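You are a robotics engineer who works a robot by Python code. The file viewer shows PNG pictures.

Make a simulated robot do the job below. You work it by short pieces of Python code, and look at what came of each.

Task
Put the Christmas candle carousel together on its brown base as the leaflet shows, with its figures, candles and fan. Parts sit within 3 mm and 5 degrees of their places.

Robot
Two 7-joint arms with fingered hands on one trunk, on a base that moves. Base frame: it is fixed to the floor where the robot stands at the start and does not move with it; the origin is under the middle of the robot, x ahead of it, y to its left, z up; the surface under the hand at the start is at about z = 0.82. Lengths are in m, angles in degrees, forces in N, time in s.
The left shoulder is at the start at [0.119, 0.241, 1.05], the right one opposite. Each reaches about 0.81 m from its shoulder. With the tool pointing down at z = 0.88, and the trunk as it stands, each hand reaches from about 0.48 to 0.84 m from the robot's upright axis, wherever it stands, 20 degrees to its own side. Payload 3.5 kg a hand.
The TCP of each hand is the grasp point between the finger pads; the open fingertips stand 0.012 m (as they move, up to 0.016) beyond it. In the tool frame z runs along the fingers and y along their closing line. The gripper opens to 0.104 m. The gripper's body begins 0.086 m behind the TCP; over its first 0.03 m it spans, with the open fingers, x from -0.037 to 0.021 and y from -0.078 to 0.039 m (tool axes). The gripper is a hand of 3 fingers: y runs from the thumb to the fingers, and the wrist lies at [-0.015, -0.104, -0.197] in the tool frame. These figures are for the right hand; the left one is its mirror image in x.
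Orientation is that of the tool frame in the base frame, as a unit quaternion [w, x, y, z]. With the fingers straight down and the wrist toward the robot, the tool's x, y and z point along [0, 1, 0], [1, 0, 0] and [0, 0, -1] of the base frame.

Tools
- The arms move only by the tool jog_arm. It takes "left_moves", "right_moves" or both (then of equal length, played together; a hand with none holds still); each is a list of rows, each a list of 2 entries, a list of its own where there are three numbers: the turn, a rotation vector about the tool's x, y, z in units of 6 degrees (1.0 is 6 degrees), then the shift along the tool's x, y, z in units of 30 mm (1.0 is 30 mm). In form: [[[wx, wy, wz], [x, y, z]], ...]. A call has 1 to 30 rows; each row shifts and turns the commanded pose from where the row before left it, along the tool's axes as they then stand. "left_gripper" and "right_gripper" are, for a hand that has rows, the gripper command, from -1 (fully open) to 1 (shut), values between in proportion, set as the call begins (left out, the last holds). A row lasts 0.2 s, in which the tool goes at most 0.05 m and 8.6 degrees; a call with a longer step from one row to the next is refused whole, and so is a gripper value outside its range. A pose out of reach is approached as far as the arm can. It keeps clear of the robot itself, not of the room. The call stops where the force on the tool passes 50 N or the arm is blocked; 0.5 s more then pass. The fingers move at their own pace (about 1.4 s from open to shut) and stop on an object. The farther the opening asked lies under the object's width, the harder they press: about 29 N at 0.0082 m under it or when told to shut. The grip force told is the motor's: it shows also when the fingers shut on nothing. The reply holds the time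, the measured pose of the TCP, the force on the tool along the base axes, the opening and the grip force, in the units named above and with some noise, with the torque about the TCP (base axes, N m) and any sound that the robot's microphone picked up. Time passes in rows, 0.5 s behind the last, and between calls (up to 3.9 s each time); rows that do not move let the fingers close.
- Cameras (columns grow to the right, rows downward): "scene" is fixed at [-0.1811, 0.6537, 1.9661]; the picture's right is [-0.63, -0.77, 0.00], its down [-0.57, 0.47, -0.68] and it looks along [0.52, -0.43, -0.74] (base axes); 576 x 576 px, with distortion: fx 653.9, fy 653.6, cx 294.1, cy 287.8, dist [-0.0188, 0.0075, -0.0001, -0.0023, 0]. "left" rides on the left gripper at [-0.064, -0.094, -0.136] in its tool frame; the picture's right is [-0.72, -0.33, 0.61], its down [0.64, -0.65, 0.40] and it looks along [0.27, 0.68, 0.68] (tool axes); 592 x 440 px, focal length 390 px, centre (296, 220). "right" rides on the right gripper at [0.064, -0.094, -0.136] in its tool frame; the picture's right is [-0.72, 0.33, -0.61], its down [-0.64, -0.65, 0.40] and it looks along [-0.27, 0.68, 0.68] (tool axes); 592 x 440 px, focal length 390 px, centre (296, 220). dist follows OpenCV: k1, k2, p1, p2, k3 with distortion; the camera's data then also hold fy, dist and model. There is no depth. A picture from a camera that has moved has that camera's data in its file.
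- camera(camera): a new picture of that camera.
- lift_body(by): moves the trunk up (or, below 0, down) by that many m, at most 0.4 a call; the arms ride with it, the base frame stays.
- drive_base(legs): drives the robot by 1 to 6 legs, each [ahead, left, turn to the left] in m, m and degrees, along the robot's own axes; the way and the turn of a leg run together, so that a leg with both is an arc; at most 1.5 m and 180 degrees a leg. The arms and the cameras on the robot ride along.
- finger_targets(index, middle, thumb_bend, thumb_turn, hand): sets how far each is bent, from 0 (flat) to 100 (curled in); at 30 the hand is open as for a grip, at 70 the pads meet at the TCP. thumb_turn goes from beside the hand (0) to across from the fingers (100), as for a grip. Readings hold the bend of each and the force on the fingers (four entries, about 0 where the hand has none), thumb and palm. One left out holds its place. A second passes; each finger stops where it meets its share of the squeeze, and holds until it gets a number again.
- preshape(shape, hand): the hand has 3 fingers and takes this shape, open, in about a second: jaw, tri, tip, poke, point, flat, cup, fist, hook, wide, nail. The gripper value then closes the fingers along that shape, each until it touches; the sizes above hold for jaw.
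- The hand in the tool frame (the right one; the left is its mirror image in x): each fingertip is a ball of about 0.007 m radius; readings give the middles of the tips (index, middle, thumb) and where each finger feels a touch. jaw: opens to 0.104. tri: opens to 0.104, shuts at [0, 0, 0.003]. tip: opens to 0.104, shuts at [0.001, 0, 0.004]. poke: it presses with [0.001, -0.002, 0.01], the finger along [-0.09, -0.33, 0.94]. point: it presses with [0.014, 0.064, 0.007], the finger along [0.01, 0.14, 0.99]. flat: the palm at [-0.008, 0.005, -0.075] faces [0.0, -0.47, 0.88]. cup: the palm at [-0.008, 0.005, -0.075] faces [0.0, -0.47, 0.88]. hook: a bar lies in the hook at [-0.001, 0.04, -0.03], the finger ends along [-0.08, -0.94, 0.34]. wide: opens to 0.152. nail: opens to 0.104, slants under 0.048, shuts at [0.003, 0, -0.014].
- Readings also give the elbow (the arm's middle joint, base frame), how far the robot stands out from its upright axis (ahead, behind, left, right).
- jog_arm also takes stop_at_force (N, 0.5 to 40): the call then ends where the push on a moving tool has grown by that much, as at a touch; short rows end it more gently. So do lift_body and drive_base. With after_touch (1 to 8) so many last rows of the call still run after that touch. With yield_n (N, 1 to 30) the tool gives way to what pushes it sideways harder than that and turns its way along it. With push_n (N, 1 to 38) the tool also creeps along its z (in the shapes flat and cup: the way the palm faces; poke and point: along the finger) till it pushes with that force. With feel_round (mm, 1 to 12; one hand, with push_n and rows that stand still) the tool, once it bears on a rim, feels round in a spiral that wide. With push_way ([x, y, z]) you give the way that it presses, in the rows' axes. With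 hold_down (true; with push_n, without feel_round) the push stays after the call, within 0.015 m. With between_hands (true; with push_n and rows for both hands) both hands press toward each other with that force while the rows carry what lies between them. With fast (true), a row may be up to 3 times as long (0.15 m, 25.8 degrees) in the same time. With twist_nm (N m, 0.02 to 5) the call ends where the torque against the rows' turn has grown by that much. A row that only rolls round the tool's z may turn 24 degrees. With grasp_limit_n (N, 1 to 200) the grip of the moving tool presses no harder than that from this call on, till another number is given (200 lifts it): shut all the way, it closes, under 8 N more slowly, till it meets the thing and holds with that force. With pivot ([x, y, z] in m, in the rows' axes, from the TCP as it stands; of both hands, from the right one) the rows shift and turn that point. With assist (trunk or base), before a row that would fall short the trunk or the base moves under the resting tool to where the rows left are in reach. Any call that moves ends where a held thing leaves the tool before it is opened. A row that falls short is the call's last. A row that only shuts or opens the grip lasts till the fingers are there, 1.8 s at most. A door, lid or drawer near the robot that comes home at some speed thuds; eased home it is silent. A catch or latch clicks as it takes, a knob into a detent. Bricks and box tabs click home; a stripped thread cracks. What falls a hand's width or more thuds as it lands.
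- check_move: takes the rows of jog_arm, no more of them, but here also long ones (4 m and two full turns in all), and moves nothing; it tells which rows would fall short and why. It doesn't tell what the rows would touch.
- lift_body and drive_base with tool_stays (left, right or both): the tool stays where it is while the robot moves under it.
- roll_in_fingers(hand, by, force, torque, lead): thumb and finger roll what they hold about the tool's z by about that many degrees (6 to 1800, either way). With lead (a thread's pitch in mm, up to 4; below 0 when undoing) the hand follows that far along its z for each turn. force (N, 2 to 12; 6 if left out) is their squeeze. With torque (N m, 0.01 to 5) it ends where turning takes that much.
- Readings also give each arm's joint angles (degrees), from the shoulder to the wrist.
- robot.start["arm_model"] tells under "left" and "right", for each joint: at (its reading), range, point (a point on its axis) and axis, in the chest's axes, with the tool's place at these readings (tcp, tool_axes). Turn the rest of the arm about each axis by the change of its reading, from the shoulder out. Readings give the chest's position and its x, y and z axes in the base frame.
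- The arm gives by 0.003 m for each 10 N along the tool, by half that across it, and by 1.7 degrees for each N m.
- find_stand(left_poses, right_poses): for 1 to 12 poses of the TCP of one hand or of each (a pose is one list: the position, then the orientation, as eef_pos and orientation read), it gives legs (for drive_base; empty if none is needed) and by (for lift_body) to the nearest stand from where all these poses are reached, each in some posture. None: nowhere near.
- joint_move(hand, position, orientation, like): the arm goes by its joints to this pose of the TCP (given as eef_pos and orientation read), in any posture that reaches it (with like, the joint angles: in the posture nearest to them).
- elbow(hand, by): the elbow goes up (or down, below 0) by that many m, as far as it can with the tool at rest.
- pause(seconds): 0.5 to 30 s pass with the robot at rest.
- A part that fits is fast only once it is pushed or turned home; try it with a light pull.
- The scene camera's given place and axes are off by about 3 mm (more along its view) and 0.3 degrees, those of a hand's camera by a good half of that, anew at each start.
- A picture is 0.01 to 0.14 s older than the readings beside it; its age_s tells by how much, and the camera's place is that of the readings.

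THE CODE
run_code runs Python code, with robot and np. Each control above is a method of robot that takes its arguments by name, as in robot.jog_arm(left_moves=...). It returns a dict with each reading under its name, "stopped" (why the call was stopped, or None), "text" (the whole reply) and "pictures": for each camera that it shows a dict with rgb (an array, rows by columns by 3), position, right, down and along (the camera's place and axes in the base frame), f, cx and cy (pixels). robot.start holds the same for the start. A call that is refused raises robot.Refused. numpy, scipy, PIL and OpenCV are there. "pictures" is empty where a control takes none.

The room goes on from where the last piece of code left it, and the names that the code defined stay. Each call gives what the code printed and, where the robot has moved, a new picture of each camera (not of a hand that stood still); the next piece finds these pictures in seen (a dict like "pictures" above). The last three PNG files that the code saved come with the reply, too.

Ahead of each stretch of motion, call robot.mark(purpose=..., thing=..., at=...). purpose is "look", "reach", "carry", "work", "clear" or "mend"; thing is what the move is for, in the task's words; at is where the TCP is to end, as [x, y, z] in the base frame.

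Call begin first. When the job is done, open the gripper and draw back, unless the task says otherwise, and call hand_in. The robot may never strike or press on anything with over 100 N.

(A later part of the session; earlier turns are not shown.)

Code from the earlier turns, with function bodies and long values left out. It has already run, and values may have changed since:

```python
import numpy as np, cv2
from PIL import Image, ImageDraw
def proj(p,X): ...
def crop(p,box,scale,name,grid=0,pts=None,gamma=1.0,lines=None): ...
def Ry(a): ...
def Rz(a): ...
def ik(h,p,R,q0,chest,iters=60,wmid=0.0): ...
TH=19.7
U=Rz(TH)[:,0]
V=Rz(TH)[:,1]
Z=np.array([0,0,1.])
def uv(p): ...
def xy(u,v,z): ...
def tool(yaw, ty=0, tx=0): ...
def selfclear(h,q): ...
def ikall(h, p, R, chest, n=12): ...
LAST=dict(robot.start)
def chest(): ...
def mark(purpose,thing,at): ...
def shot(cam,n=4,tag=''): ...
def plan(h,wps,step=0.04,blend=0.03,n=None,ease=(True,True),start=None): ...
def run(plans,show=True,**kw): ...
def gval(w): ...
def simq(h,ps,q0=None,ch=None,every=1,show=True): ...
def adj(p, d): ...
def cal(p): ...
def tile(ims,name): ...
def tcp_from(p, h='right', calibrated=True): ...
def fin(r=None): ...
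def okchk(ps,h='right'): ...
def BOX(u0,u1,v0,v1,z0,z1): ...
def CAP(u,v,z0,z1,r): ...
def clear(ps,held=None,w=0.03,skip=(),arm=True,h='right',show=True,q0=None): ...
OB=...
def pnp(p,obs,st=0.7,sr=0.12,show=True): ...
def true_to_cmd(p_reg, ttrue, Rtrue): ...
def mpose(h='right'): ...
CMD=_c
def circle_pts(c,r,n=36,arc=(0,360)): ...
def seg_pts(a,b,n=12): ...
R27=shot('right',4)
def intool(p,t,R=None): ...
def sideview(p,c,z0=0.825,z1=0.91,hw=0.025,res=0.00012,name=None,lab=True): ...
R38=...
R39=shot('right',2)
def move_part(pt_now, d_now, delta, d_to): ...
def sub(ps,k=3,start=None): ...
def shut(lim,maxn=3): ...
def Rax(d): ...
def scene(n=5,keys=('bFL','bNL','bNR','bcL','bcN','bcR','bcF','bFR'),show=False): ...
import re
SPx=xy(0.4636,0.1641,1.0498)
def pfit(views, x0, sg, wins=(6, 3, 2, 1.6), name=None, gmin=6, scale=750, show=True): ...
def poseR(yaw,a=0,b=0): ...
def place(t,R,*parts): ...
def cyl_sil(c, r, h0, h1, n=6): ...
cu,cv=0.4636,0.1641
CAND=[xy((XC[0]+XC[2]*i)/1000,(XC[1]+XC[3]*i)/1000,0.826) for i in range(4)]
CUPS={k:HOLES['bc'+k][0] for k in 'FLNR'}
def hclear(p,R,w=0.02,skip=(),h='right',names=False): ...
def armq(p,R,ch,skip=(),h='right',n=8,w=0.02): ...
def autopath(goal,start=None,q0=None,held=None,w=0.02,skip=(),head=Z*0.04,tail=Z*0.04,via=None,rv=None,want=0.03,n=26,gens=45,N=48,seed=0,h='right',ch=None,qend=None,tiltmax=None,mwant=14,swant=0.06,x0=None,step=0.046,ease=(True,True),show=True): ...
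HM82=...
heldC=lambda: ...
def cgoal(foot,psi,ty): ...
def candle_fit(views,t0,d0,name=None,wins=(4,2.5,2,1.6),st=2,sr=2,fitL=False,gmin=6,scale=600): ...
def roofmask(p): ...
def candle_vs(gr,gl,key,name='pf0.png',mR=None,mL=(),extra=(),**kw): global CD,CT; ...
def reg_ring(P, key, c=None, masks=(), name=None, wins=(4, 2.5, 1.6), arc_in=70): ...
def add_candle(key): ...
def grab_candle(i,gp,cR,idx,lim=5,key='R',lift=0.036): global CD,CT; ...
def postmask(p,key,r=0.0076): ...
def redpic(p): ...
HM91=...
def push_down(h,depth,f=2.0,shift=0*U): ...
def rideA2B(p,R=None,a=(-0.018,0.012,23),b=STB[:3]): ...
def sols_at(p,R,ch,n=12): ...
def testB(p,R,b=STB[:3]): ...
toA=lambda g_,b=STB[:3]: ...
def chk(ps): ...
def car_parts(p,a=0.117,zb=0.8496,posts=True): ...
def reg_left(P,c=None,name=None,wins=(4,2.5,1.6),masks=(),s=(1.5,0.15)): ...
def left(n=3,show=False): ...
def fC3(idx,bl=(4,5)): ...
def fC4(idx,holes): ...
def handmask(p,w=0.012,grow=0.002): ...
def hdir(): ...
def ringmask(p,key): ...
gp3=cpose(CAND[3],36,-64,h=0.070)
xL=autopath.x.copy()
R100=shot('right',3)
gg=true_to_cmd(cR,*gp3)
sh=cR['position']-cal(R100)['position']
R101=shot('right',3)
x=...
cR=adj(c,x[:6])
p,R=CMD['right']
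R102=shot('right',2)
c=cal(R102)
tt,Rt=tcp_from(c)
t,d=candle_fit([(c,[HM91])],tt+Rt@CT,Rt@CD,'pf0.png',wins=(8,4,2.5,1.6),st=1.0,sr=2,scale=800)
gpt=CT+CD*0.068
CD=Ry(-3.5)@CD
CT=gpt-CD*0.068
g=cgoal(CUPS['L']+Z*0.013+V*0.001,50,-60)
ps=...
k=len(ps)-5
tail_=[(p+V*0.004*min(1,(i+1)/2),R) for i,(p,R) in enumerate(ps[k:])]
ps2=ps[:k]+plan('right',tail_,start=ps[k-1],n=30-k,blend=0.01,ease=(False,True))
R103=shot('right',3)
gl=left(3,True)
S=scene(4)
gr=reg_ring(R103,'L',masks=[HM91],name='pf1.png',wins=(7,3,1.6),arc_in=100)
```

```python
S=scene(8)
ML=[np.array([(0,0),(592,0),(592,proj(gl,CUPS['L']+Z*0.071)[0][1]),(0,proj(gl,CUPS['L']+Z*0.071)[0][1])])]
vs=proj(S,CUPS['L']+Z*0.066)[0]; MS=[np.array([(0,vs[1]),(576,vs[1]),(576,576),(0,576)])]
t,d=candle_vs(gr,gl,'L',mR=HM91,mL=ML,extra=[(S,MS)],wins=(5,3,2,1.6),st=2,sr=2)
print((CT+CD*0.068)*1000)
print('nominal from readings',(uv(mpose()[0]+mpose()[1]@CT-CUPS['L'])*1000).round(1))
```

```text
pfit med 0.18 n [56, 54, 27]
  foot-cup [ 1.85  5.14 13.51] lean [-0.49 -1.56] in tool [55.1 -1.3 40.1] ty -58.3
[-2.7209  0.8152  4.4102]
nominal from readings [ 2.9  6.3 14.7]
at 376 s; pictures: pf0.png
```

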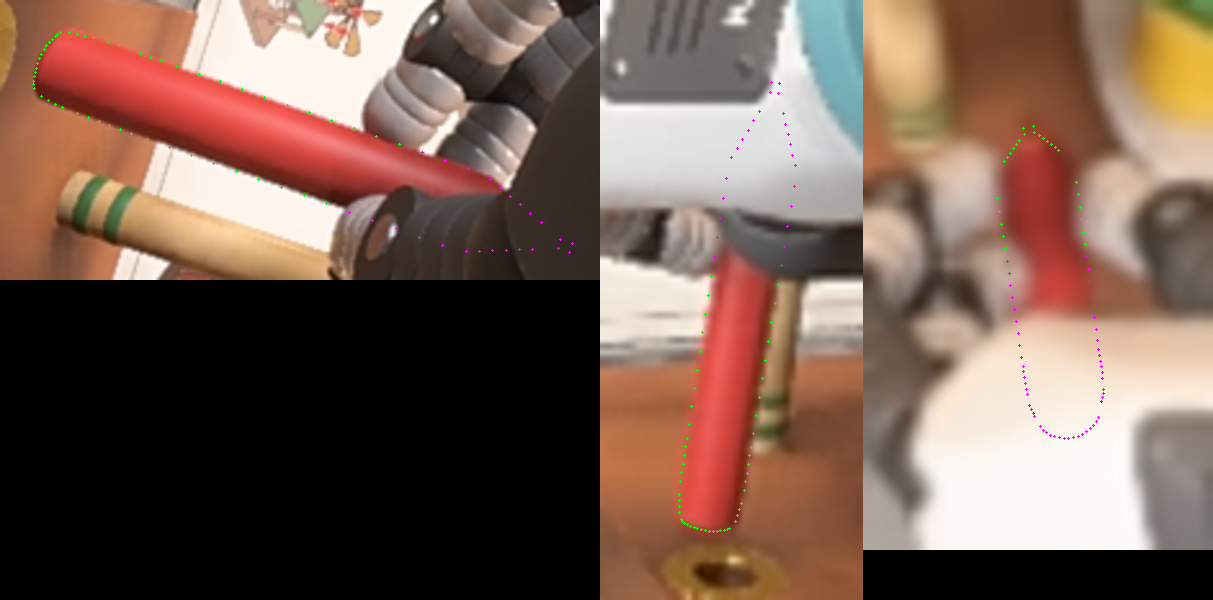

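```python
e=hdir(); g=move_part(t,d,CUPS['L']+Z*0.0028-e*0.0008-t,Z+e*np.radians(0.7))
ps=plan('right',[g],n=3); assert okchk(ps+[(g[0]-Z*0.027,g[1])])
r=run({'right':ps},stop_at_force=2.5); fin()
R104=shot('right',4); gl=left(4); S=scene(6)
gr=reg_ring(R104,'L',masks=[HM91],wins=(5,3,1.6),arc_in=70)
tile([sideview(gl,CUPS['L'],0.84,0.90,hw=0.016,res=0.00008),sideview(gr,CUPS['L'],0.84,0.90,hw=0.016,res=0.00008)],'sv.png')
yl=proj(gl,CUPS['L']+Z*0.058)[0][1]; ML=[np.array([(0,0),(592,0),(592,yl),(0,yl)])]; vs=proj(S,CUPS['L']+Z*0.056)[0]; MS=[np.array([(0,vs[1]),(576,vs[1]),(576,576),(0,576)])]
t,d=candle_vs(gr,gl,'L',mR=HM91,mL=ML,extra=[(S,MS)],wins=(3,2,1.6),st=2,sr=1.5); print((CT+CD*0.068)*1000)
```

```text
t=377.1 stopped=None
  right uv [0.4587 0.2685 0.9217] F [0.7, -0.6, 0.3] M [0.02, 0.0, -0.03] w 0.0085 gf 3.6 q [64.0, -1.9, -71.6, 60.2, -12.2, -104.8, 30.6]
  >> right joints allow a turn about the tool's z of: [30.0, -80.0]
   right n 3 meas-cmd mm [ 0.6 -0.1  1. ] deg [ 0.08  0.03 -0.17]
  tips [[0.0061, 0.0112, 0.0028], [-0.0103, 0.0124, 0.0036], [-0.001, -0.0121, 0.0031]] ff [2.5, 1.2, 0.1, 0.0, 3.8, 0.0] bend [68.0, 66.0, 67.0, 100.0] touch [[0.0048, 0.0063, 0.0055], [-0.0098, 0.007, 0.0024], [-0.0017, -0.0058, 0.0039]]
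   ring reg [-1.51 -0.02  0.29 -0.   -0.   -0.   13.45  7.39]
  pfit med 0.24 n [56, 53, 28]
  foot-cup [-0.33  0.34  1.79] lean [ 0.64 -0.64] in tool [55.3 -1.3 39.8] ty -58.6
[-2.6889  0.5852  4.332 ]
at 377 s; pictures: scene, right, sv.png, pf0.png
```

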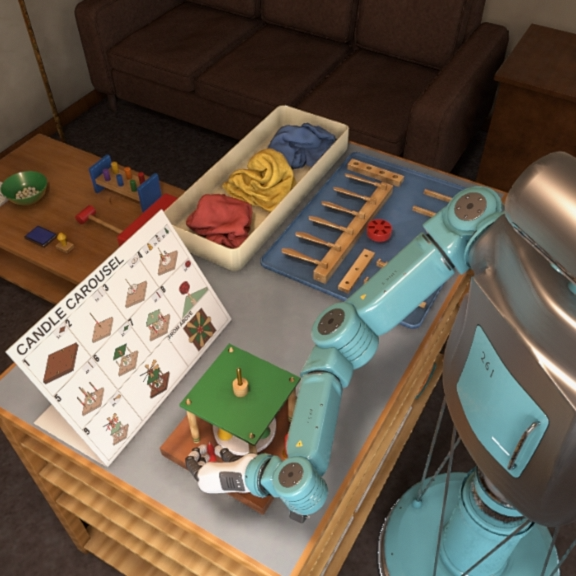

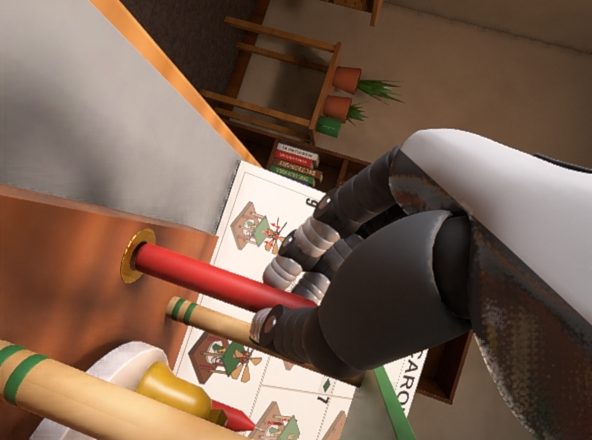

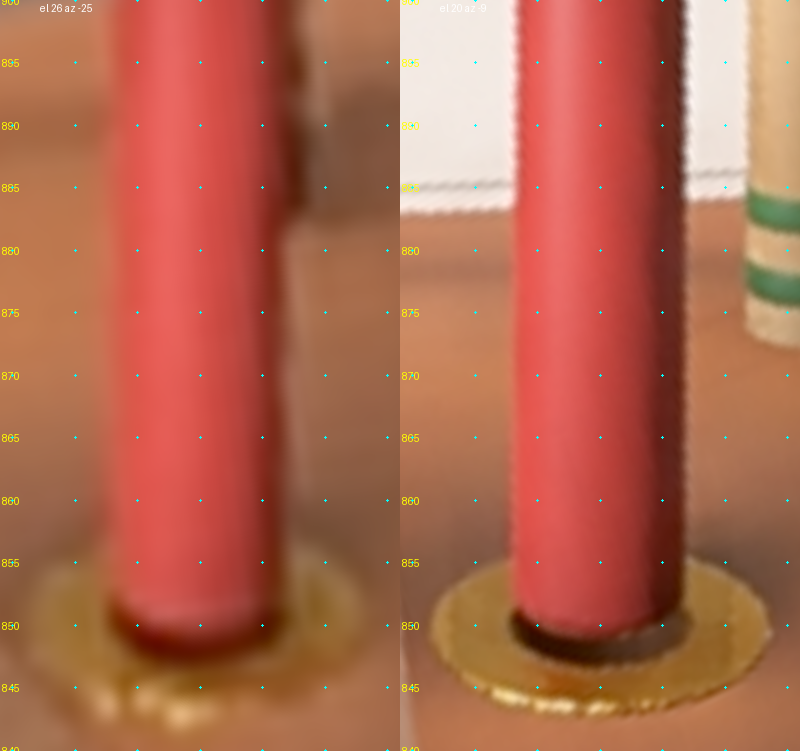

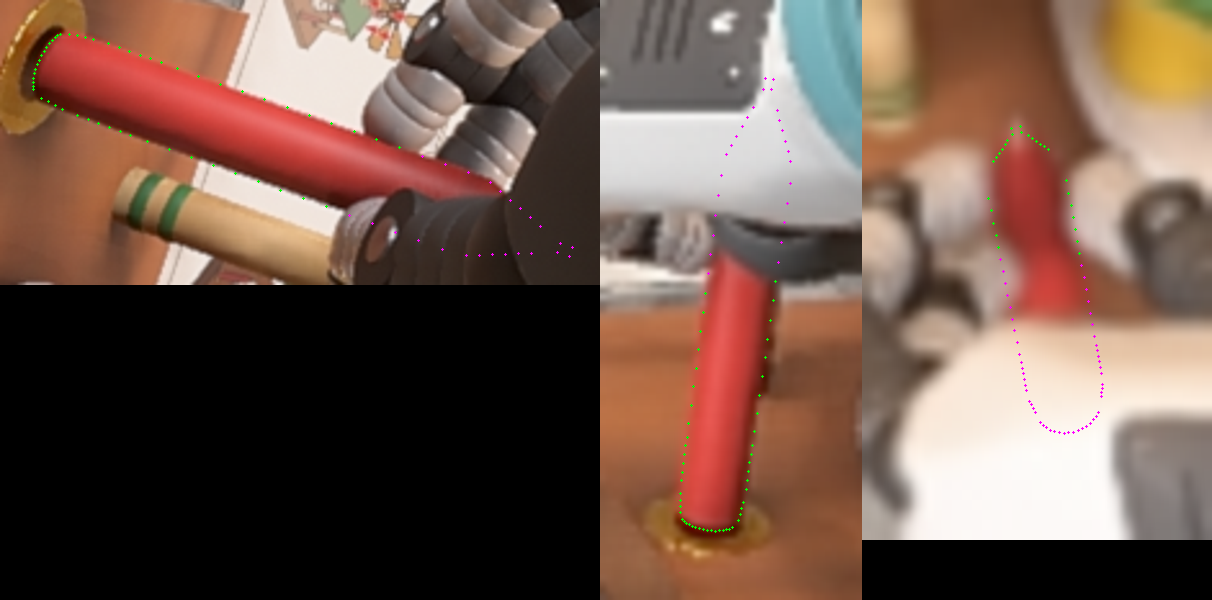

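```python
r=push_down(0.0020,0.025,shift=xy(0.0001,-0.0002,0))
R105=shot('right',2); gl=left(2); tile([sideview(gl,CUPS['L'],0.84,0.94,hw=0.02,res=0.00015),crop(R105,(80,200,340,360),3.5,None)],'sv.png')
```

```text
t=378.6 stopped=stopped in row 5 (right hand): the force on the tool changed by as much as was asked; the commanded pose now lies on the row's line, as far along as the tool got
  right uv [0.4586 0.2677 0.9183] F [0.0, 0.3, 0.4] M [0.0, 0.01, -0.02] w 0.0078 gf 3.9 q [63.8, -2.0, -71.7, 59.7, -12.3, -104.4, 30.9]
  >> right joints allow a turn about the tool's z of: [30.0, -80.0] | stopped in row 5 (right hand): the force on the tool changed by as much as was asked; the commanded pose now lies on the row's line, as far along as the tool got
   right n 14 meas-cmd mm [ 0.6 -0.3 24.7] deg [ 0.1  -0.02 -0.12]
   (resync)
  tips [[0.0061, 0.0112, 0.0028], [-0.0103, 0.0124, 0.0036], [-0.0009, -0.0113, 0.0032]] ff [2.5, 1.5, 0.1, 0.0, 4.0, 0.0] bend [66.0, 66.0, 67.0, 100.0] touch [[0.0049, 0.007, 0.0065], [-0.0097, 0.0067, 0.0016], [-0.0005, -0.006, 0.0029]]
  went down 3.1 mm
at 379 s; pictures: scene, sv.png
```

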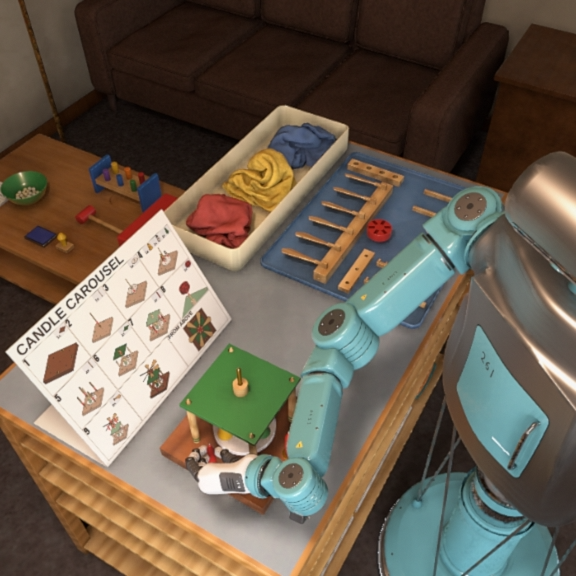

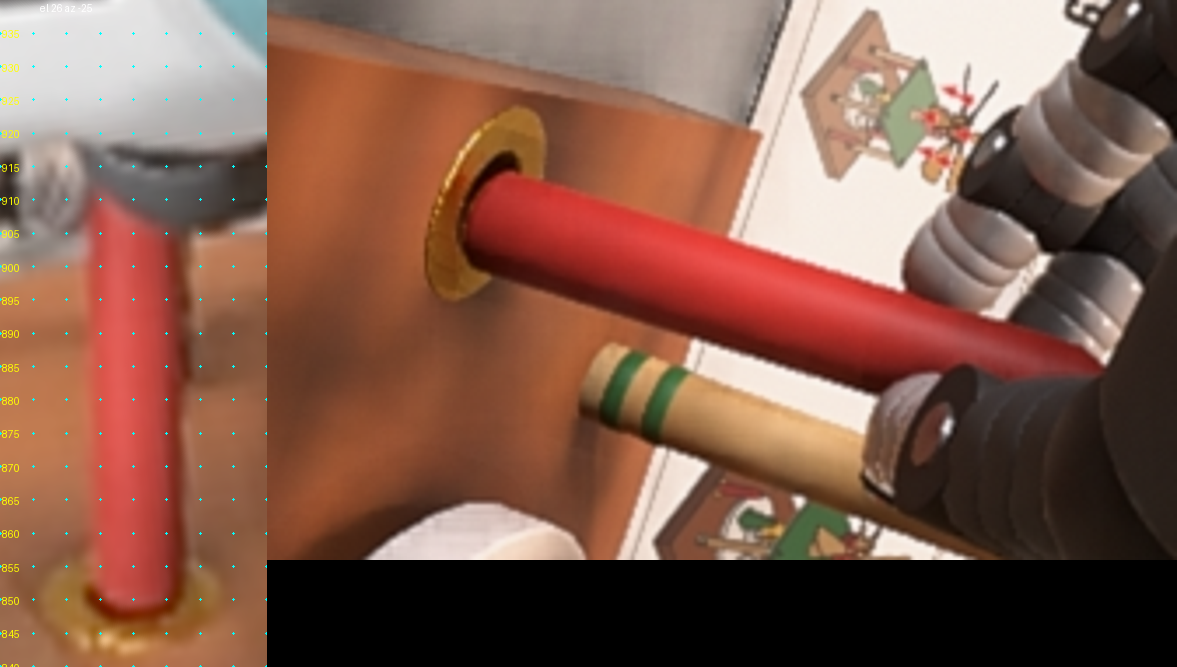

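```python
R105=shot('right',4); gl=left(4); gr=reg_ring(R105,'L',masks=[HM91],wins=(5,3,1.6),arc_in=70)
def topview(p,c,hw=0.016,res=0.00006,circ=()):
    xs=np.arange(-hw,hw,res); XX,YY=np.meshgrid(xs,xs); P=c-YY[...,None]*U-XX[...,None]*V
    px=proj(p,P.reshape(-1,3)).reshape(*XX.shape,2).astype(np.float32); rgb=np.clip(255*(np.clip(p['rgb'],0,255)/255.)**0.7,0,255).astype(np.uint8); im=Image.fromarray(cv2.remap(rgb,px[...,0],px[...,1],cv2.INTER_CUBIC)); dr=ImageDraw.Draw(im)
    for a in np.arange(-0.015,0.0151,0.005):
        for b in np.arange(-0.015,0.0151,0.005): x_,y_=(a+hw)/res,(b+hw)/res; dr.ellipse([x_-1,y_-1,x_+1,y_+1],fill=(0,255,255))
    for du,dv,r_ in circ:
        for th in np.arange(0,6.28,0.15): x_,y_=(-dv+r_*np.cos(th)+hw)/res,(-du+r_*np.sin(th)+hw)/res; dr.ellipse([x_-1,y_-1,x_+1,y_+1],fill=(0,255,0))
    return im
tile([topview(gr,CUPS['L'],circ=[(0,0,0.00735)]),topview(gl,CUPS['L'],circ=[(0,0,0.00735)])],'sv.png')
t,d=candle_vs(gr,gl,'L',mR=HM91,mL=ML,wins=(3,2,1.6),st=2,sr=1.5)
```

```text
ring reg [-1.83 -0.86  0.44  0.   -0.   -0.   13.49  7.38]
  pfit med 0.20 n [57, 54]
  foot-cup [ 0.75 -1.82 -1.18] lean [0.55 1.38] in tool [54.4 -2.3 42.6] ty -57.2
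at 379 s; pictures: sv.png, pf0.png
```

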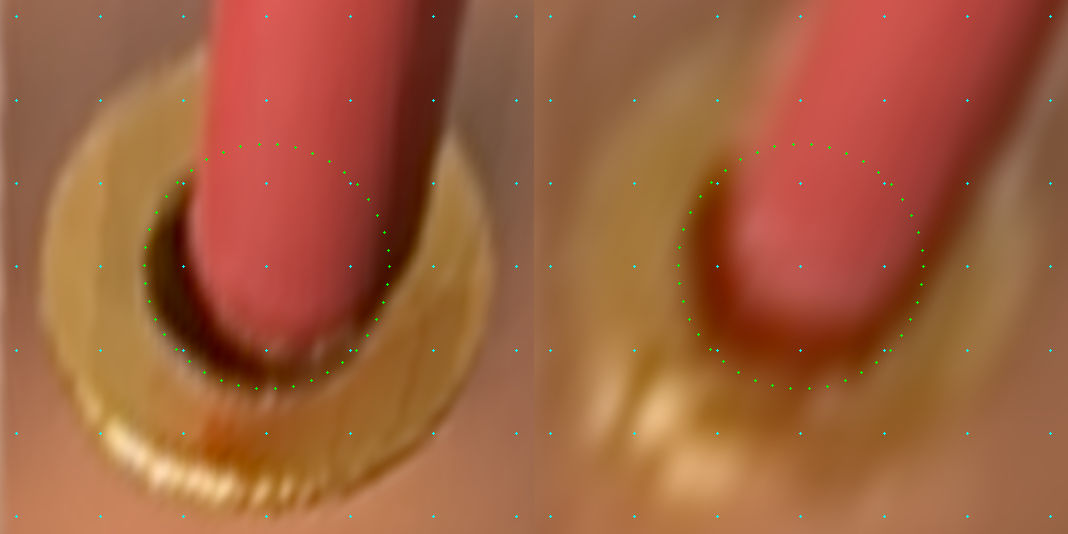

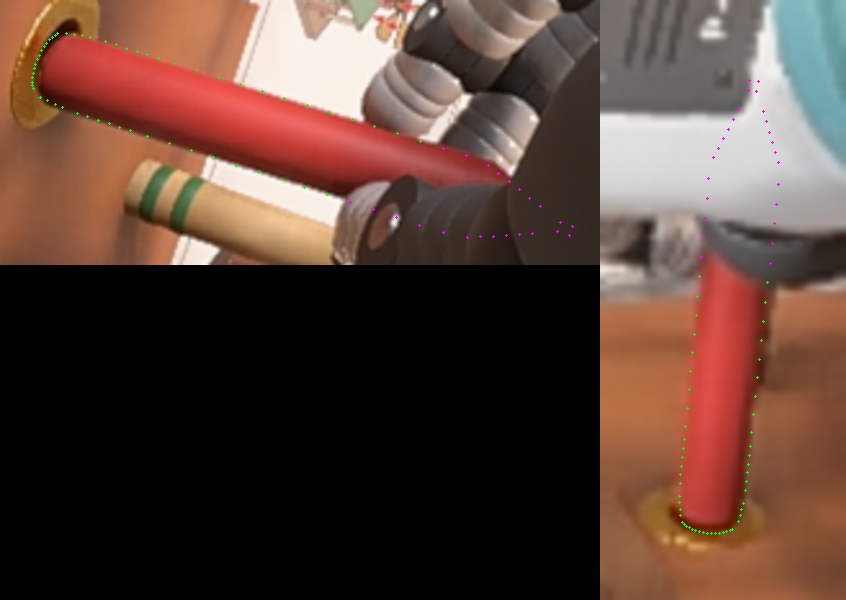

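```python
t=CUPS['L']+xy(0.9,-1.6,0)/1000; d=xy(np.radians(0.3),np.radians(1.0),1); d/=np.linalg.norm(d)
p,R=CMD['right']; g=move_part(t,d,CUPS['L']-t-hdir()*0.0003,Z); mark('mend','candle',g[0]-Z*0.023)
zs=[0.0007,-0.0004,-0.0016,-0.003,-0.006,-0.010,-0.014,-0.018,-0.0195,-0.021,-0.022,-0.023,-0.024,-0.025]
z0=mpose()[0][2]
r=run({'right':[((p+g[0])/2+Z*0.0009,g[1])]+[(g[0]+Z*z,g[1]) for z in zs]},stop_at_force=2.0); fin(); print((z0-mpose()[0][2])*1000)
R106=shot('right',3); gr=reg_ring(R106,'L',masks=[HM91],wins=(5,3,1.6),arc_in=50); tile([topview(gr,CUPS['L'],circ=[(0,0,0.00735)]),crop(R106,(80,200,340,360),3.3,None)],'sv.png')
```

```text
t=382.1 stopped=stopped in row 15 (right hand): the force on the tool changed by as much as was asked; the commanded pose now lies on the row's line, as far along as the tool got
  right uv [0.4573 0.2697 0.8976] F [0.2, -0.8, 1.2] M [0.01, 0.0, -0.01] w 0.0083 gf 4.3 q [66.8, -2.0, -81.8, 56.4, -3.0, -102.4, 39.4]
  >> right joints allow a turn about the tool's z of: [30.0, -80.0] | stopped in row 15 (right hand): the force on the tool changed by as much as was asked; the commanded pose now lies on the row's line, as far along as the tool got
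   right n 15 meas-cmd mm [-0.2  0.6  3.2] deg [ 0.21  0.07 -0.08]
   (resync)
  tips [[0.0061, 0.0112, 0.0028], [-0.0103, 0.0124, 0.0036], [-0.0009, -0.0117, 0.0027]] ff [2.3, 1.3, 0.0, 0.0, 3.9, 0.0] bend [68.0, 66.0, 67.0, 100.0] touch [[0.0044, 0.0068, 0.0046], [-0.0097, 0.0071, 0.0023], [-0.0017, -0.0059, 0.0026]]
21.78088290723723
   ring reg [-1.68 -0.65  0.78  0.   -0.    0.   13.52  7.48]
at 382 s; pictures: scene, right, sv.png
```

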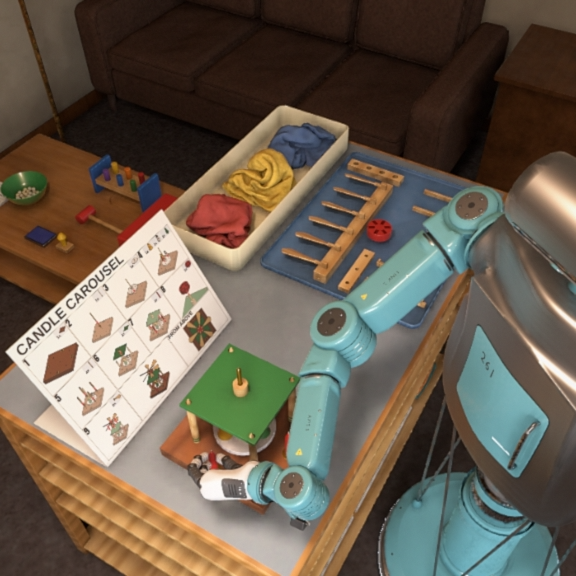

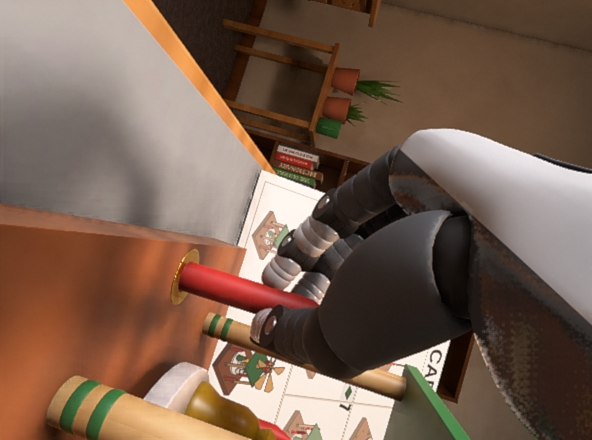

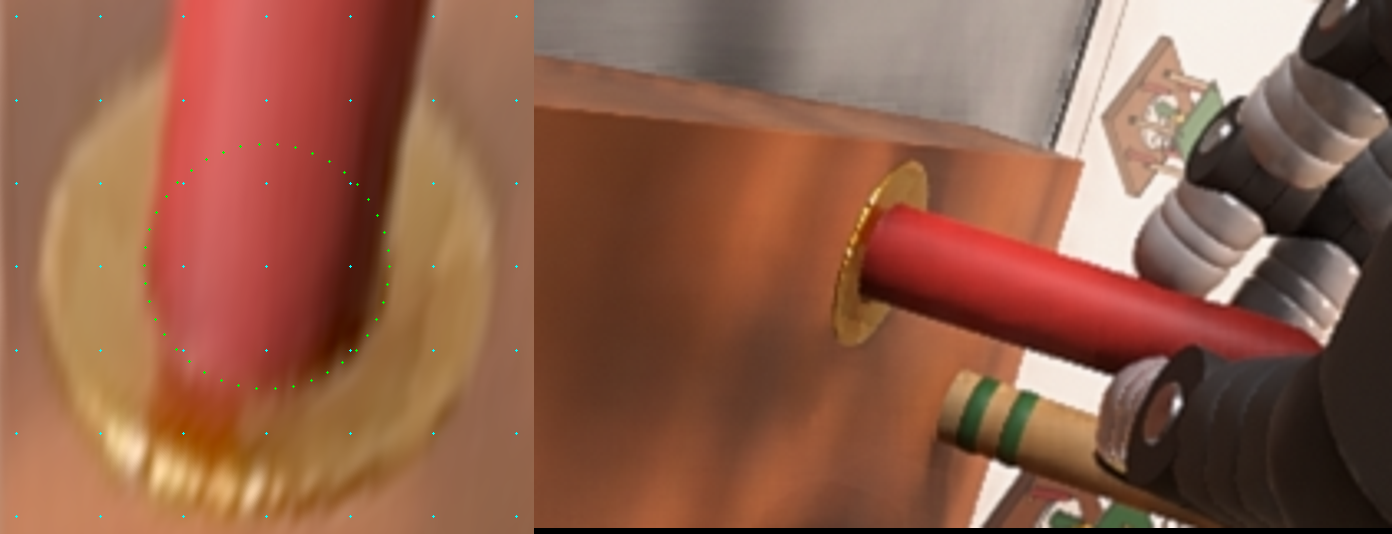

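```python
p0,R0=CMD['right']; tz=R0[:,2]
back=(p0-tz*0.028+Z*0.035,R0); mark('clear','candle',back[0])
ps=[(p0,R0)]+plan('right',[(p0-tz*0.018+Z*0.003,R0),back],blend=0.012,n=4,ease=(True,False)); add_candle('L')
cl=clear(sub(ps),None,0.027); assert okchk(ps)
r=run({'right':ps},right_gripper=gval(0.027)); fin()
R107=shot('right',3); gl=left(3); gr=reg_ring(R107,'L',masks=[HM82],wins=(5,3,1.6),arc_in=50)
tile([sideview(gl,CUPS['L'],0.84,0.94,hw=0.02,res=0.00015),sideview(gr,CUPS['L'],0.84,0.94,hw=0.02,res=0.00015)],'sv.png')
```

```text
clear: hand-cL 5@0, hand-wL 11@4, hand-pNL 18@0, hand-roof 23@14, hand-disc2 32@0, hand-base 34@0
t=384.5 stopped=None
  right uv [0.4398 0.2834 0.9481] F [0.2, 0.3, -0.3] M [-0.01, 0.02, 0.01] w 0.0244 gf 0.0 q [73.9, -3.7, -84.7, 59.1, 4.3, -107.6, 38.5]
  >> right joints allow a turn about the tool's z of: [30.0, -80.0]
   right n 5 meas-cmd mm [ 0.8 -0.5  0.3] deg [ 0.22  0.06 -0.05]
  tips [[0.0058, 0.0204, 0.0036], [-0.0112, 0.02, 0.0037], [-0.0002, -0.0221, 0.0029]] ff [0.0, 0.0, 0.0, 0.1, 0.1, 0.1] bend [60.0, 60.0, 61.0, 100.0] touch None
   ring reg [-0.49 -1.01 -0.05  0.   -0.    0.   13.4   7.25]
at 385 s; pictures: scene, right, sv.png
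```

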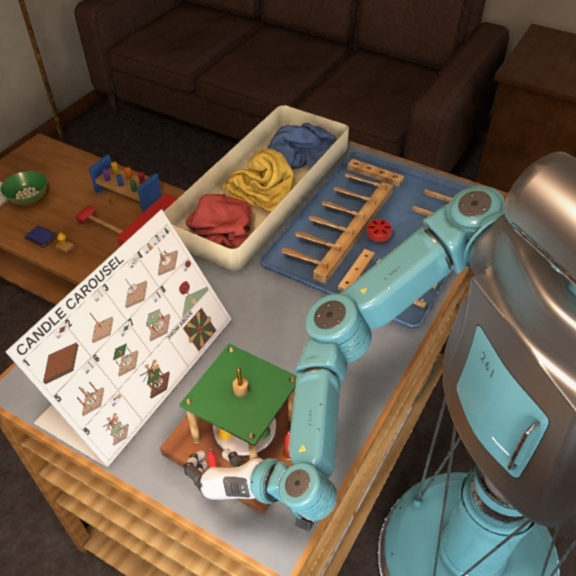

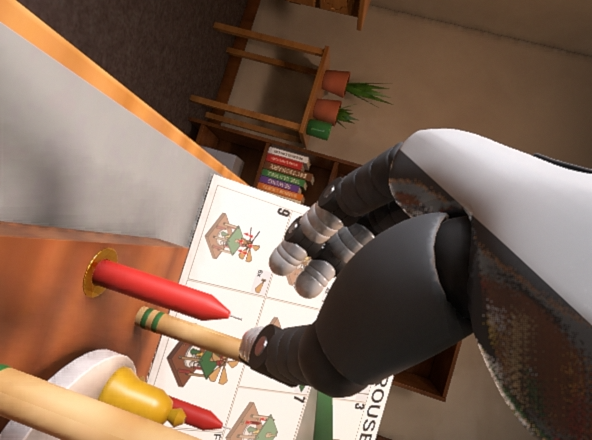

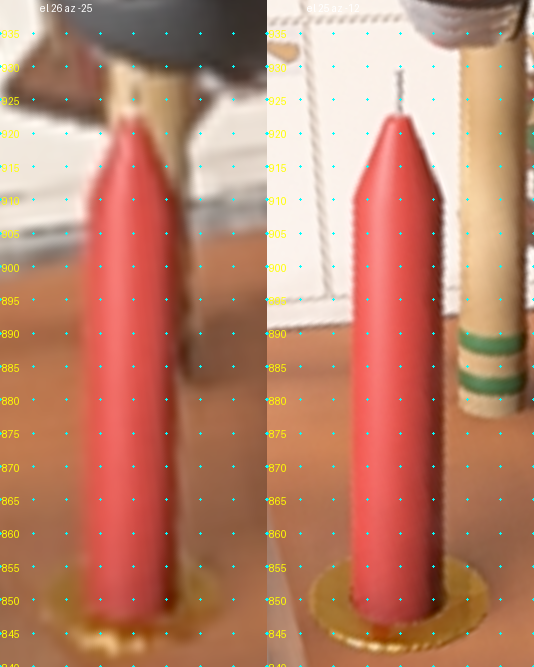

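```python
c0=xy(0.490,-0.481,0.85); ims=[]; lst=[]
for k,vv in list(globals().items()):
    if isinstance(vv,dict) and 'rgb' in vv and vv.get('cam') in('right','left') and re.fullmatch(r'[RL]\w{1,3}',k):
        if (c0-vv['position'])@vv['along']>0.03:
            q=proj(vv,c0)[0]
            if 20<q[0]<572 and 20<q[1]<420 and (vv['cam']=='left' or cv2.pointPolygonTest(np.float32(HM82),(float(q[0]),float(q[1])),False)<0): lst.append((k,q.round(0),round(float(np.linalg.norm(c0-vv['position'])),2),uv(vv['position']).round(2)))
for l in lst: print(l)
S=scene(8)
tile([sideview(cal(globals()[k]),c0,0.815,0.885,hw=0.042,res=0.0002) for k in [l[0] for l in lst][:3]]+[sideview(S,c0,0.815,0.885,hw=0.042,res=0.0002)],'sv.png')
```

```text
('R38', array([436., 374.]), 0.35, array([ 0.42, -0.2 ,  1.03]))
('R39', array([475., 366.]), 0.33, array([ 0.42, -0.19,  1.  ]))
('R40', array([475., 366.]), 0.33, array([ 0.42, -0.19,  1.  ]))
('R41', array([449., 369.]), 0.34, array([ 0.42, -0.19,  1.02]))
at 385 s; pictures: sv.png
```

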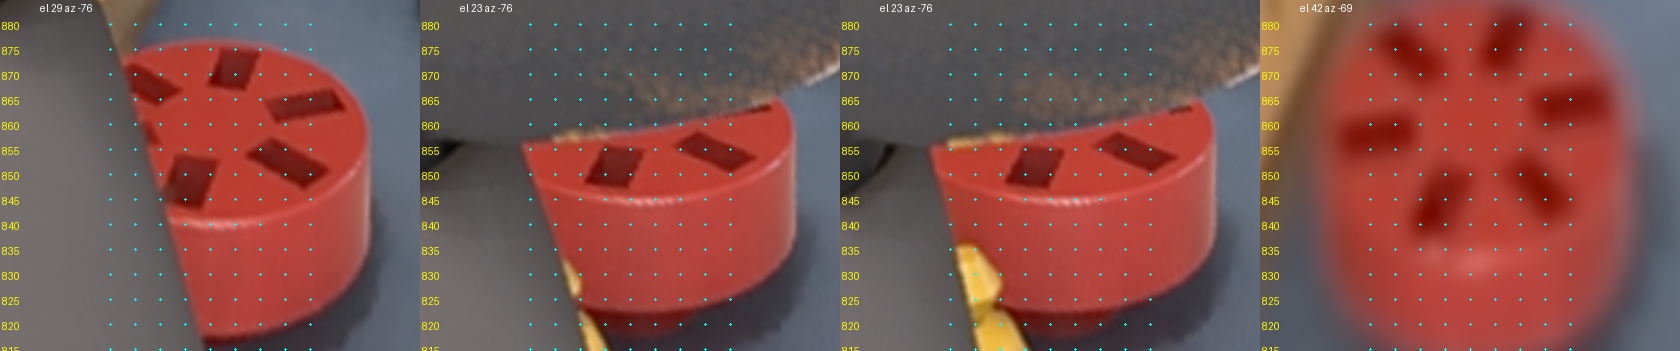

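```python
code18='''
def slot_corners(sh,k):
    r,h,r1,r2,w=np.array(sh[:5])/1000; return np.array([(r1,-w/2,0),(r2,-w/2,0),(r2,w/2,0),(r1,w/2,0)])@Rz(30+60*k).T
def hub_parts(c,sh,slots=range(6),stub=False,body=True,n=6,rim_near=False):
    r,h,r1,r2,w,rs,hs=np.array(sh)/1000; az=np.degrees(np.arctan2(c[1],c[0])); out=[]
    if body:
        out+=[circle_pts((0,0,0),r,36,(az+95,az+265)),circle_pts((0,0,-h),r,30,(az-75,az+75))]+cyl_sil(c,r,-h+0.002,-0.002,8)
    if rim_near: out.append(circle_pts((0,0,0),r,30,(az-80,az+80)))
    if stub: out+=cyl_sil(c,rs,-h-hs+0.001,-h-0.004,4)+[circle_pts((0,0,-h-hs),rs,12,(az-70,az+70))]
    for k in slots:
        K=slot_corners(sh,k); out+=[seg_pts(K[i]+(K[(i+1)%4]-K[i])*0.12,K[(i+1)%4]+(K[i]-K[(i+1)%4])*0.12,n if i%2==0 else max(2,n//2)) for i in range(4)]
    return out
'''
open('lib18.py','w').write(code18); exec(code18)
HSH=np.array([30.7,23,11.5,27,8.2,14,12])
c38,c39,c27=cal(R38),cal(R39),cal(R27)
def mkH(ci,p0,slots=range(6)):
    def f(x,p):
        pp=adj(p,x[11+6*ci:17+6*ci]) if ci is not None else p; t=xy(*x[:3]/1000); R=poseR(x[3] if ci is None else x[10]); return (pp,)+place(t,R,*hub_parts(p['position']-c0,np.r_[x[4:9],14,12]) if False else hub_parts(poseR(0).T@(p['position']-c0),np.r_[x[4:9],14,12],slots))
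    return f
x0=np.r_[488.5,-481.5,861,1.3,HSH[:5],0,0.3,np.zeros(18)]; sg=np.r_[3,3,2,2,1,2,1.5,1.5,.5,1,2,np.tile([3,3,1,.1,.1,.1],3)]
HMo=np.array([(266,262),(280,235),(330,178),(420,125),(592,170),(592,440),(530,440),(472,338),(440,352),(400,385),(345,406),(300,393),(246,375),(236,350),(243,326),(275,325),(310,324),(295,290),(293,270)])
x,sd=pfit([(S,mkH(None,0),[]),(c38,mkH(0,0),[HMo]),(c27,mkH(2,0),[HMo])],x0,sg,wins=(6,4,2.5,1.6),name='pf0.png',scale=500,gmin=4); print(x.round(2)); print(sd.round(2)); XH=x
```

```text
pfit med 0.11 n [190, 140, 93]
[ 488.89 -480.44  861.66    1.15   30.56   20.5    11.85   27.03    8.16    0.      1.16    0.12    0.35    0.3    -0.03    0.07   -0.02   -0.      0.
   -0.     -0.      0.     -0.     -2.68   -0.08    0.36    0.04    0.02   -0.07]
[0.38 0.99 0.93 0.39 0.11 0.14 0.08 0.12 0.07 1.   0.14 0.52 0.63 0.84 0.09 0.08 0.09 3.   3.   1.   0.1  0.1  0.1  0.73 1.2  0.65 0.09 0.09 0.09]
at 385 s; pictures: pf0.png
```

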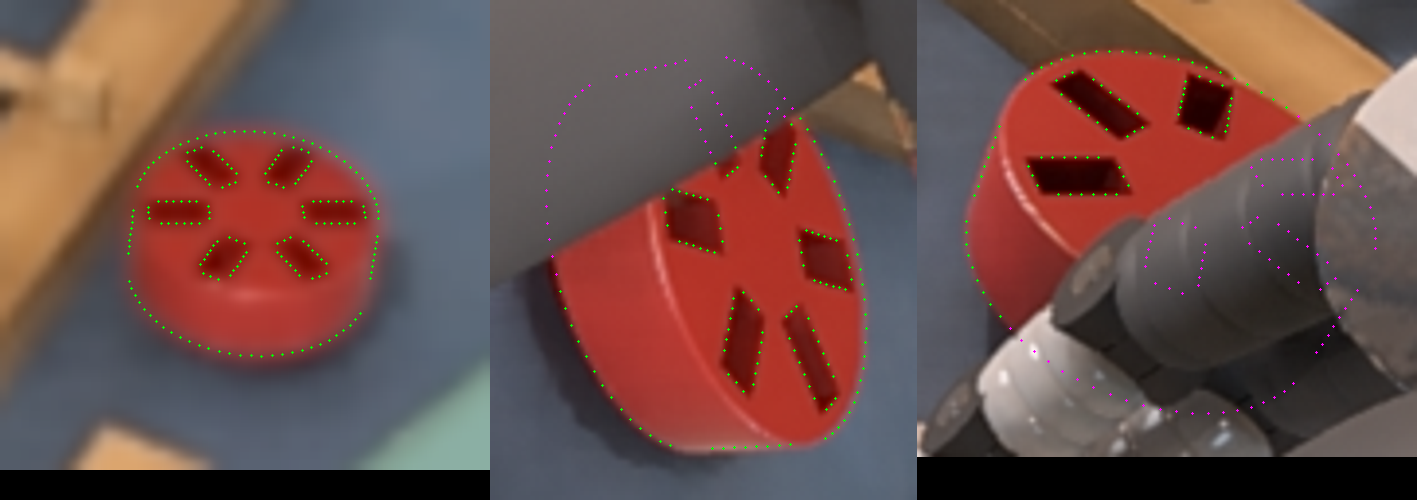

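```python
HSH=np.array([30.6,21.5,11.85,27.03,8.16,14,14]); HUBT=xy(*XH[:3]/1000)
OB['frack']=BOX(0.465,0.497,-0.42,-0.275,0.825,0.84); OB['hub']=CAP(0.4889,-0.4804,0.831,0.8315,0.031)
GH=np.array([-0.0023,0.0,0.003])
def hpose(top,psi): R=tool(TH+psi); return top-Z*0.0105-R@GH,R
for ps_ in range(-120,61,15):
    g=hpose(HUBT,ps_); a=armq(*g,chest(),skip=('hub',)); g2=hpose(SPx+Z*0.055,ps_+120); b=armq(*g2,chest()); g3=hpose(SPx+Z*0.055,ps_+60); b3=armq(*g3,chest())
    print(ps_,[round(hclear(*g,w=0.075,skip=('hub','tray'),names=True)[0]*1000),hclear(*g,w=0.075,skip=('hub','tray'),names=True)[1]],a and (round(a[0]),a[1].round(0)),'| +120',b and (round(b[0]),b[1].round(0)),'| +60',b3 and round(b3[0]))
pl,Rl=mpose('left'); cam=cal(shot('left',1)); print(uv(cam['position']),np.degrees(np.arctan2(cam['along']@V,cam['along']@U)),np.degrees(np.arcsin(cam['along'][2])))
for C_ in ([0.20,0.36,1.17],[0.19,0.38,1.19],[0.22,0.39,1.18]):
    dlt=xy(*C_)-cam['position']; gL=(pl+dlt,Rl); v_=dict(cam); v_['position']=cam['position']+dlt
    q,e=ik('left',*gL,LAST['left_joint angles'],chest()); tips=np.array(LAST['left_fingertips'])@Rl.T+gL[0]
    print(C_,q.round(0),round(e,4),round(selfclear('left',q),3),'hub px',proj(v_,SPx+Z*0.02).round(0),'roof',proj(v_,np.array([xy(cu+i*0.078,cv+j*0.078,0.98) for i in(1,-1) for j in (1,-1)])).round(0).tolist(),'tips',[uv(t_).round(2).tolist() for t_ in tips])
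```

```text
-120 [3, 'brack'] (15, array([  27.,   15.,   90.,  104.,  -59., -100.,   59.])) | +120 (16, array([ 124.,   33., -109.,  106.,   78.,  -99.,  119.])) | +60 8
-105 [12, 'frack'] (16, array([ 27.,  11.,  92., 111., -52., -94.,  45.])) | +120 (25, array([ 126.,   38., -111.,  111., -105.,   90.,  -73.])) | +60 14
-90 [10, 'frack'] (11, array([ 26.,   7.,  95., 116., -43., -88.,  30.])) | +120 (29, array([ 130.,   42., -115.,  115.,   74.,  -80.,   94.])) | +60 17
-75 [10, 'brack'] (15, array([-51.,  23.,  59., 120.,  20., -95.,  95.])) | +120 (28, array([105.,  50., -84., 116.,  65., -87.,  72.])) | +60 16
-60 [0, 'brack'] (14, array([-52.,  17.,  61., 122.,  19., -84.,  80.])) | +120 (28, array([106.,  54., -86., 116.,  70., -76.,  56.])) | +60 16
-45 [-8, 'brack'] (13, array([-53.,  12.,  64., 122.,  23., -73.,  62.])) | +120 (31, array([108.,  57., -88., 113.,  79., -67.,  36.])) | +60 25
-30 [-11, 'brack'] (13, array([ 24.,  10., 114., 120.,   2., -92., -38.])) | +120 (36, array([109.,  58., -90., 108.,  91., -61.,  14.])) | +60 29
-15 [-12, 'brack'] (15, array([  22.,   14.,  118.,  117.,   10., -100.,  -52.])) | +120 (42, array([109.,  57., -91., 102., 104., -61.,  -9.])) | +60 28
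0 [-12, 'brack'] (12, array([  2.,  10., 110., 112.,  32., -99., -46.])) | +120 (49, array([108.,  55., -91.,  95., 115., -65., -31.])) | +60 28
15 [-12, 'brack'] (13, array([-53.,  10.,  75., 105.,  76., -57., -28.])) | +120 (42, array([107.,  51., -91.,  86., -56.,  73., 130.])) | +60 31
30 [-12, 'brack'] (17, array([ -18.,   14.,  101.,   99., -121.,   98.,  121.])) | +120 (33, array([106.,  46., -90.,  77., 129., -82., -66.])) | +60 36
45 [-9, 'brack'] (23, array([-36.,  17.,  89.,  91.,  79., -88., -66.])) | +120 (28, array([ 121.,   36., -119.,   68.,  -30.,   84.,   89.])) | +60 42
60 [-1, 'brack'] (19, array([-36.,  22.,  88.,  84.,  82., -96., -80.])) | +120 (19, array([ 118.,   31., -117.,   60.,  -31.,   96.,   76.])) | +60 49
[0.027  0.4675 1.1014] -11.273059529949569 -27.142891306223422
[0.2, 0.36, 1.17] [ 78.  26. -68.  69. 124. -50. -12.] 0.0 0.114 hub px [[474. 165.]] roof [[343.0, 226.0], [478.0, 216.0], [409.0, 332.0], [600.0, 307.0]] tips [[0.39, 0.33, 1.08], [0.39, 0.34, 1.06], [0.28, 0.31, 1.04]]
[0.19, 0.38, 1.19] [ 79.  27. -66.  67. 125. -54. -12.] 0.0002 0.116 hub px [[483. 183.]] roof [[356.0, 237.0], [485.0, 227.0], [424.0, 340.0], [601.0, 316.0]] tips [[0.38, 0.35, 1.1], [0.38, 0.36, 1.08], [0.27, 0.33, 1.06]]
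[0.22, 0.39, 1.18] [ 81.  19. -66.  53. 126. -57. -18.] 0.0 0.103 hub px [[521. 185.]] roof [[376.0, 242.0], [512.0, 231.0], [461.0, 359.0], [653.0, 331.0]] tips [[0.41, 0.36, 1.09], [0.41, 0.37, 1.07], [0.3, 0.34, 1.05]]
at 385 s; pictures: none, as the robot has not moved
```

```python
for ps_ in (80,90,100,-85,-95):
    g=hpose(HUBT,ps_); print(ps_,hclear(*g,w=0.075,skip=('hub','tray'),names=True),[(sw,q.round(0).tolist(),round(selfclear('right',q),3)) for sw,q in ikall('right',*g,chest(),6) if q[1]<90 and q[5]<0])
PH={}
for ps_ in (90,-90):
    g=hpose(HUBT,ps_); pre=(g[0]+Z*0.045,g[1])
    ps=autopath(pre,w=0.05,head=Z*0.09+V*0.015,tail=Z*0.05,via=[xy(0.54,0.26,1.15),xy(0.6,-0.05,1.1),xy(0.56,-0.35,1.0)],j2max=58,gens=50,n=30,step=0.049,mwant=10); PH[ps_]=(ps,autopath.x.copy(),autopath.q)
    _=simq('right',ps,every=4); print(chk(ps[:30] if len(ps)<=30 else ps[1::2]))
```

```text
80 (np.float64(0.010836093840561105), 'frack') [(np.float64(36.0), [-33.0, 29.0, 89.0, 75.0, 78.0, -109.0, -98.0], np.float64(0.108)), (np.float64(69.0), [-55.0, 32.0, 73.0, 75.0, 104.0, -88.0, -99.0], np.float64(0.115))]
90 (np.float64(0.010911450785286127), 'frack') [(np.float64(36.0), [-32.0, 32.0, 87.0, 71.0, 76.0, -114.0, -107.0], np.float64(0.115)), (np.float64(69.0), [-54.0, 36.0, 72.0, 71.0, 103.0, -94.0, -107.0], np.float64(0.122))]
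100 (np.float64(0.010203797899230427), 'frack') [(np.float64(69.0), [-53.0, 39.0, 71.0, 68.0, 101.0, -99.0, -115.0], np.float64(0.129))]
-85 (np.float64(0.009625587416774951), 'frack') [(np.float64(-30.0), [26.0, 7.0, 96.0, 118.0, -40.0, -87.0, 25.0], np.float64(0.056)), (np.float64(3.0), [-1.0, 8.0, 80.0, 118.0, -22.0, -102.0, 50.0], np.float64(0.054)), (np.float64(36.0), [-28.0, 15.0, 67.0, 118.0, 1.0, -107.0, 79.0], np.float64(0.074)), (np.float64(69.0), [-54.0, 28.0, 57.0, 118.0, 24.0, -101.0, 108.0], np.float64(0.105))]
-95 (np.float64(0.009948115640810629), 'frack') [(np.float64(-30.0), [26.0, 8.0, 94.0, 114.0, -46.0, -90.0, 35.0], np.float64(0.06)), (np.float64(3.0), [-1.0, 10.0, 78.0, 114.0, -26.0, -107.0, 58.0], np.float64(0.061)), (np.float64(36.0), [-27.0, 19.0, 65.0, 114.0, 1.0, -113.0, 88.0], np.float64(0.082)), (np.float64(69.0), [-52.0, 32.0, 57.0, 114.0, 28.0, -106.0, 117.0], np.float64(0.113))]
autopath cost 18.8 rows 27 clear 17 self 60 margin 7 err 0.0000 len 1.20 qend [ -50.   34.   83.   76.   97. -105. -101.]
0 [0.441 0.288 0.966] [  76.   -4.  -84.   60.    5. -109.   37.] err 0.000 self 0.058 elbow [0.34 0.04 1.11]
4 [0.467 0.331 1.049] [ 86.   1. -62.  57.  25. -97.  21.] err 0.000 self 0.072 elbow [0.38 0.04 1.17]
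8 [0.503 0.284 1.059] [ 78.  20. -41.  71.  48. -92.  11.] err 0.000 self 0.106 elbow [ 0.45 -0.04  1.14]
12 [0.53  0.099 1.034] [ 38.  53.  -9. 107.  76. -79.   3.] err 0.000 self 0.150 elbow [ 0.47 -0.26  1.07]
16 [ 0.529 -0.083  0.977] [-18.  49.  44. 115.  94. -77. -29.] err 0.000 self 0.146 elbow [ 0.36 -0.4   1.04]
20 [ 0.499 -0.256  0.905] [-38.  32.  65. 111.  95. -89. -60.] err 0.000 self 0.114 elbow [ 0.25 -0.45  1.03]
24 [ 0.487 -0.445  0.921] [ -50.   33.   84.   87.   99. -104.  -91.] err 0.000 self 0.116 elbow [ 0.23 -0.48  1.08]
26 [ 0.487 -0.48   0.899] [ -50.   35.   83.   76.   97. -104. -101.] err 0.000 self 0.120 elbow [ 0.24 -0.48  1.09]
every row is in reach
autopath cost 21.4 rows 31 clear 21 self 60 margin 7 err 0.0000 len 1.41 qend [ -59.   33.   64.  121.   34. -107.  114.]
0 [0.442 0.288 0.966] [  76.   -4.  -84.   60.    5. -109.   37.] err 0.000 self 0.058 elbow [0.34 0.04 1.11]
4 [0.516 0.333 1.019] [ 81.  -1. -73.  52.   2. -96.  54.] err 0.000 self 0.066 elbow [0.36 0.04 1.14]
8 [0.582 0.33  1.006] [ 80.   6. -60.  49.   6. -87.  73.] err 0.000 self 0.080 elbow [0.39 0.02 1.14]
12 [0.615 0.252 0.983] [ 69.  22. -44.  69.  15. -95.  90.] err 0.000 self 0.106 elbow [ 0.44 -0.06  1.1 ]
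16 [0.621 0.086 0.956] [  38.   44.  -19.  104.   28. -101.  114.] err 0.000 self 0.135 elbow [ 0.46 -0.22  1.04]
20 [ 0.62  -0.106  0.934] [-21.  52.  30. 126.  34. -84. 125.] err 0.000 self 0.149 elbow [ 0.37 -0.41  1.05]
24 [ 0.581 -0.294  0.932] [-46.  36.  60. 132.  38. -91. 114.] err 0.000 self 0.122 elbow [ 0.26 -0.47  1.06]
28 [ 0.506 -0.454  0.928] [ -59.   33.   70.  125.   38. -108.  112.] err 0.000 self 0.116 elbow [ 0.22 -0.49  1.11]
30 [ 0.491 -0.48   0.899] [ -60.   33.   64.  121.   34. -107.  114.] err 0.000 self 0.115 elbow [ 0.22 -0.49  1.11]
every row is in reach
at 385 s; pictures: scene
```

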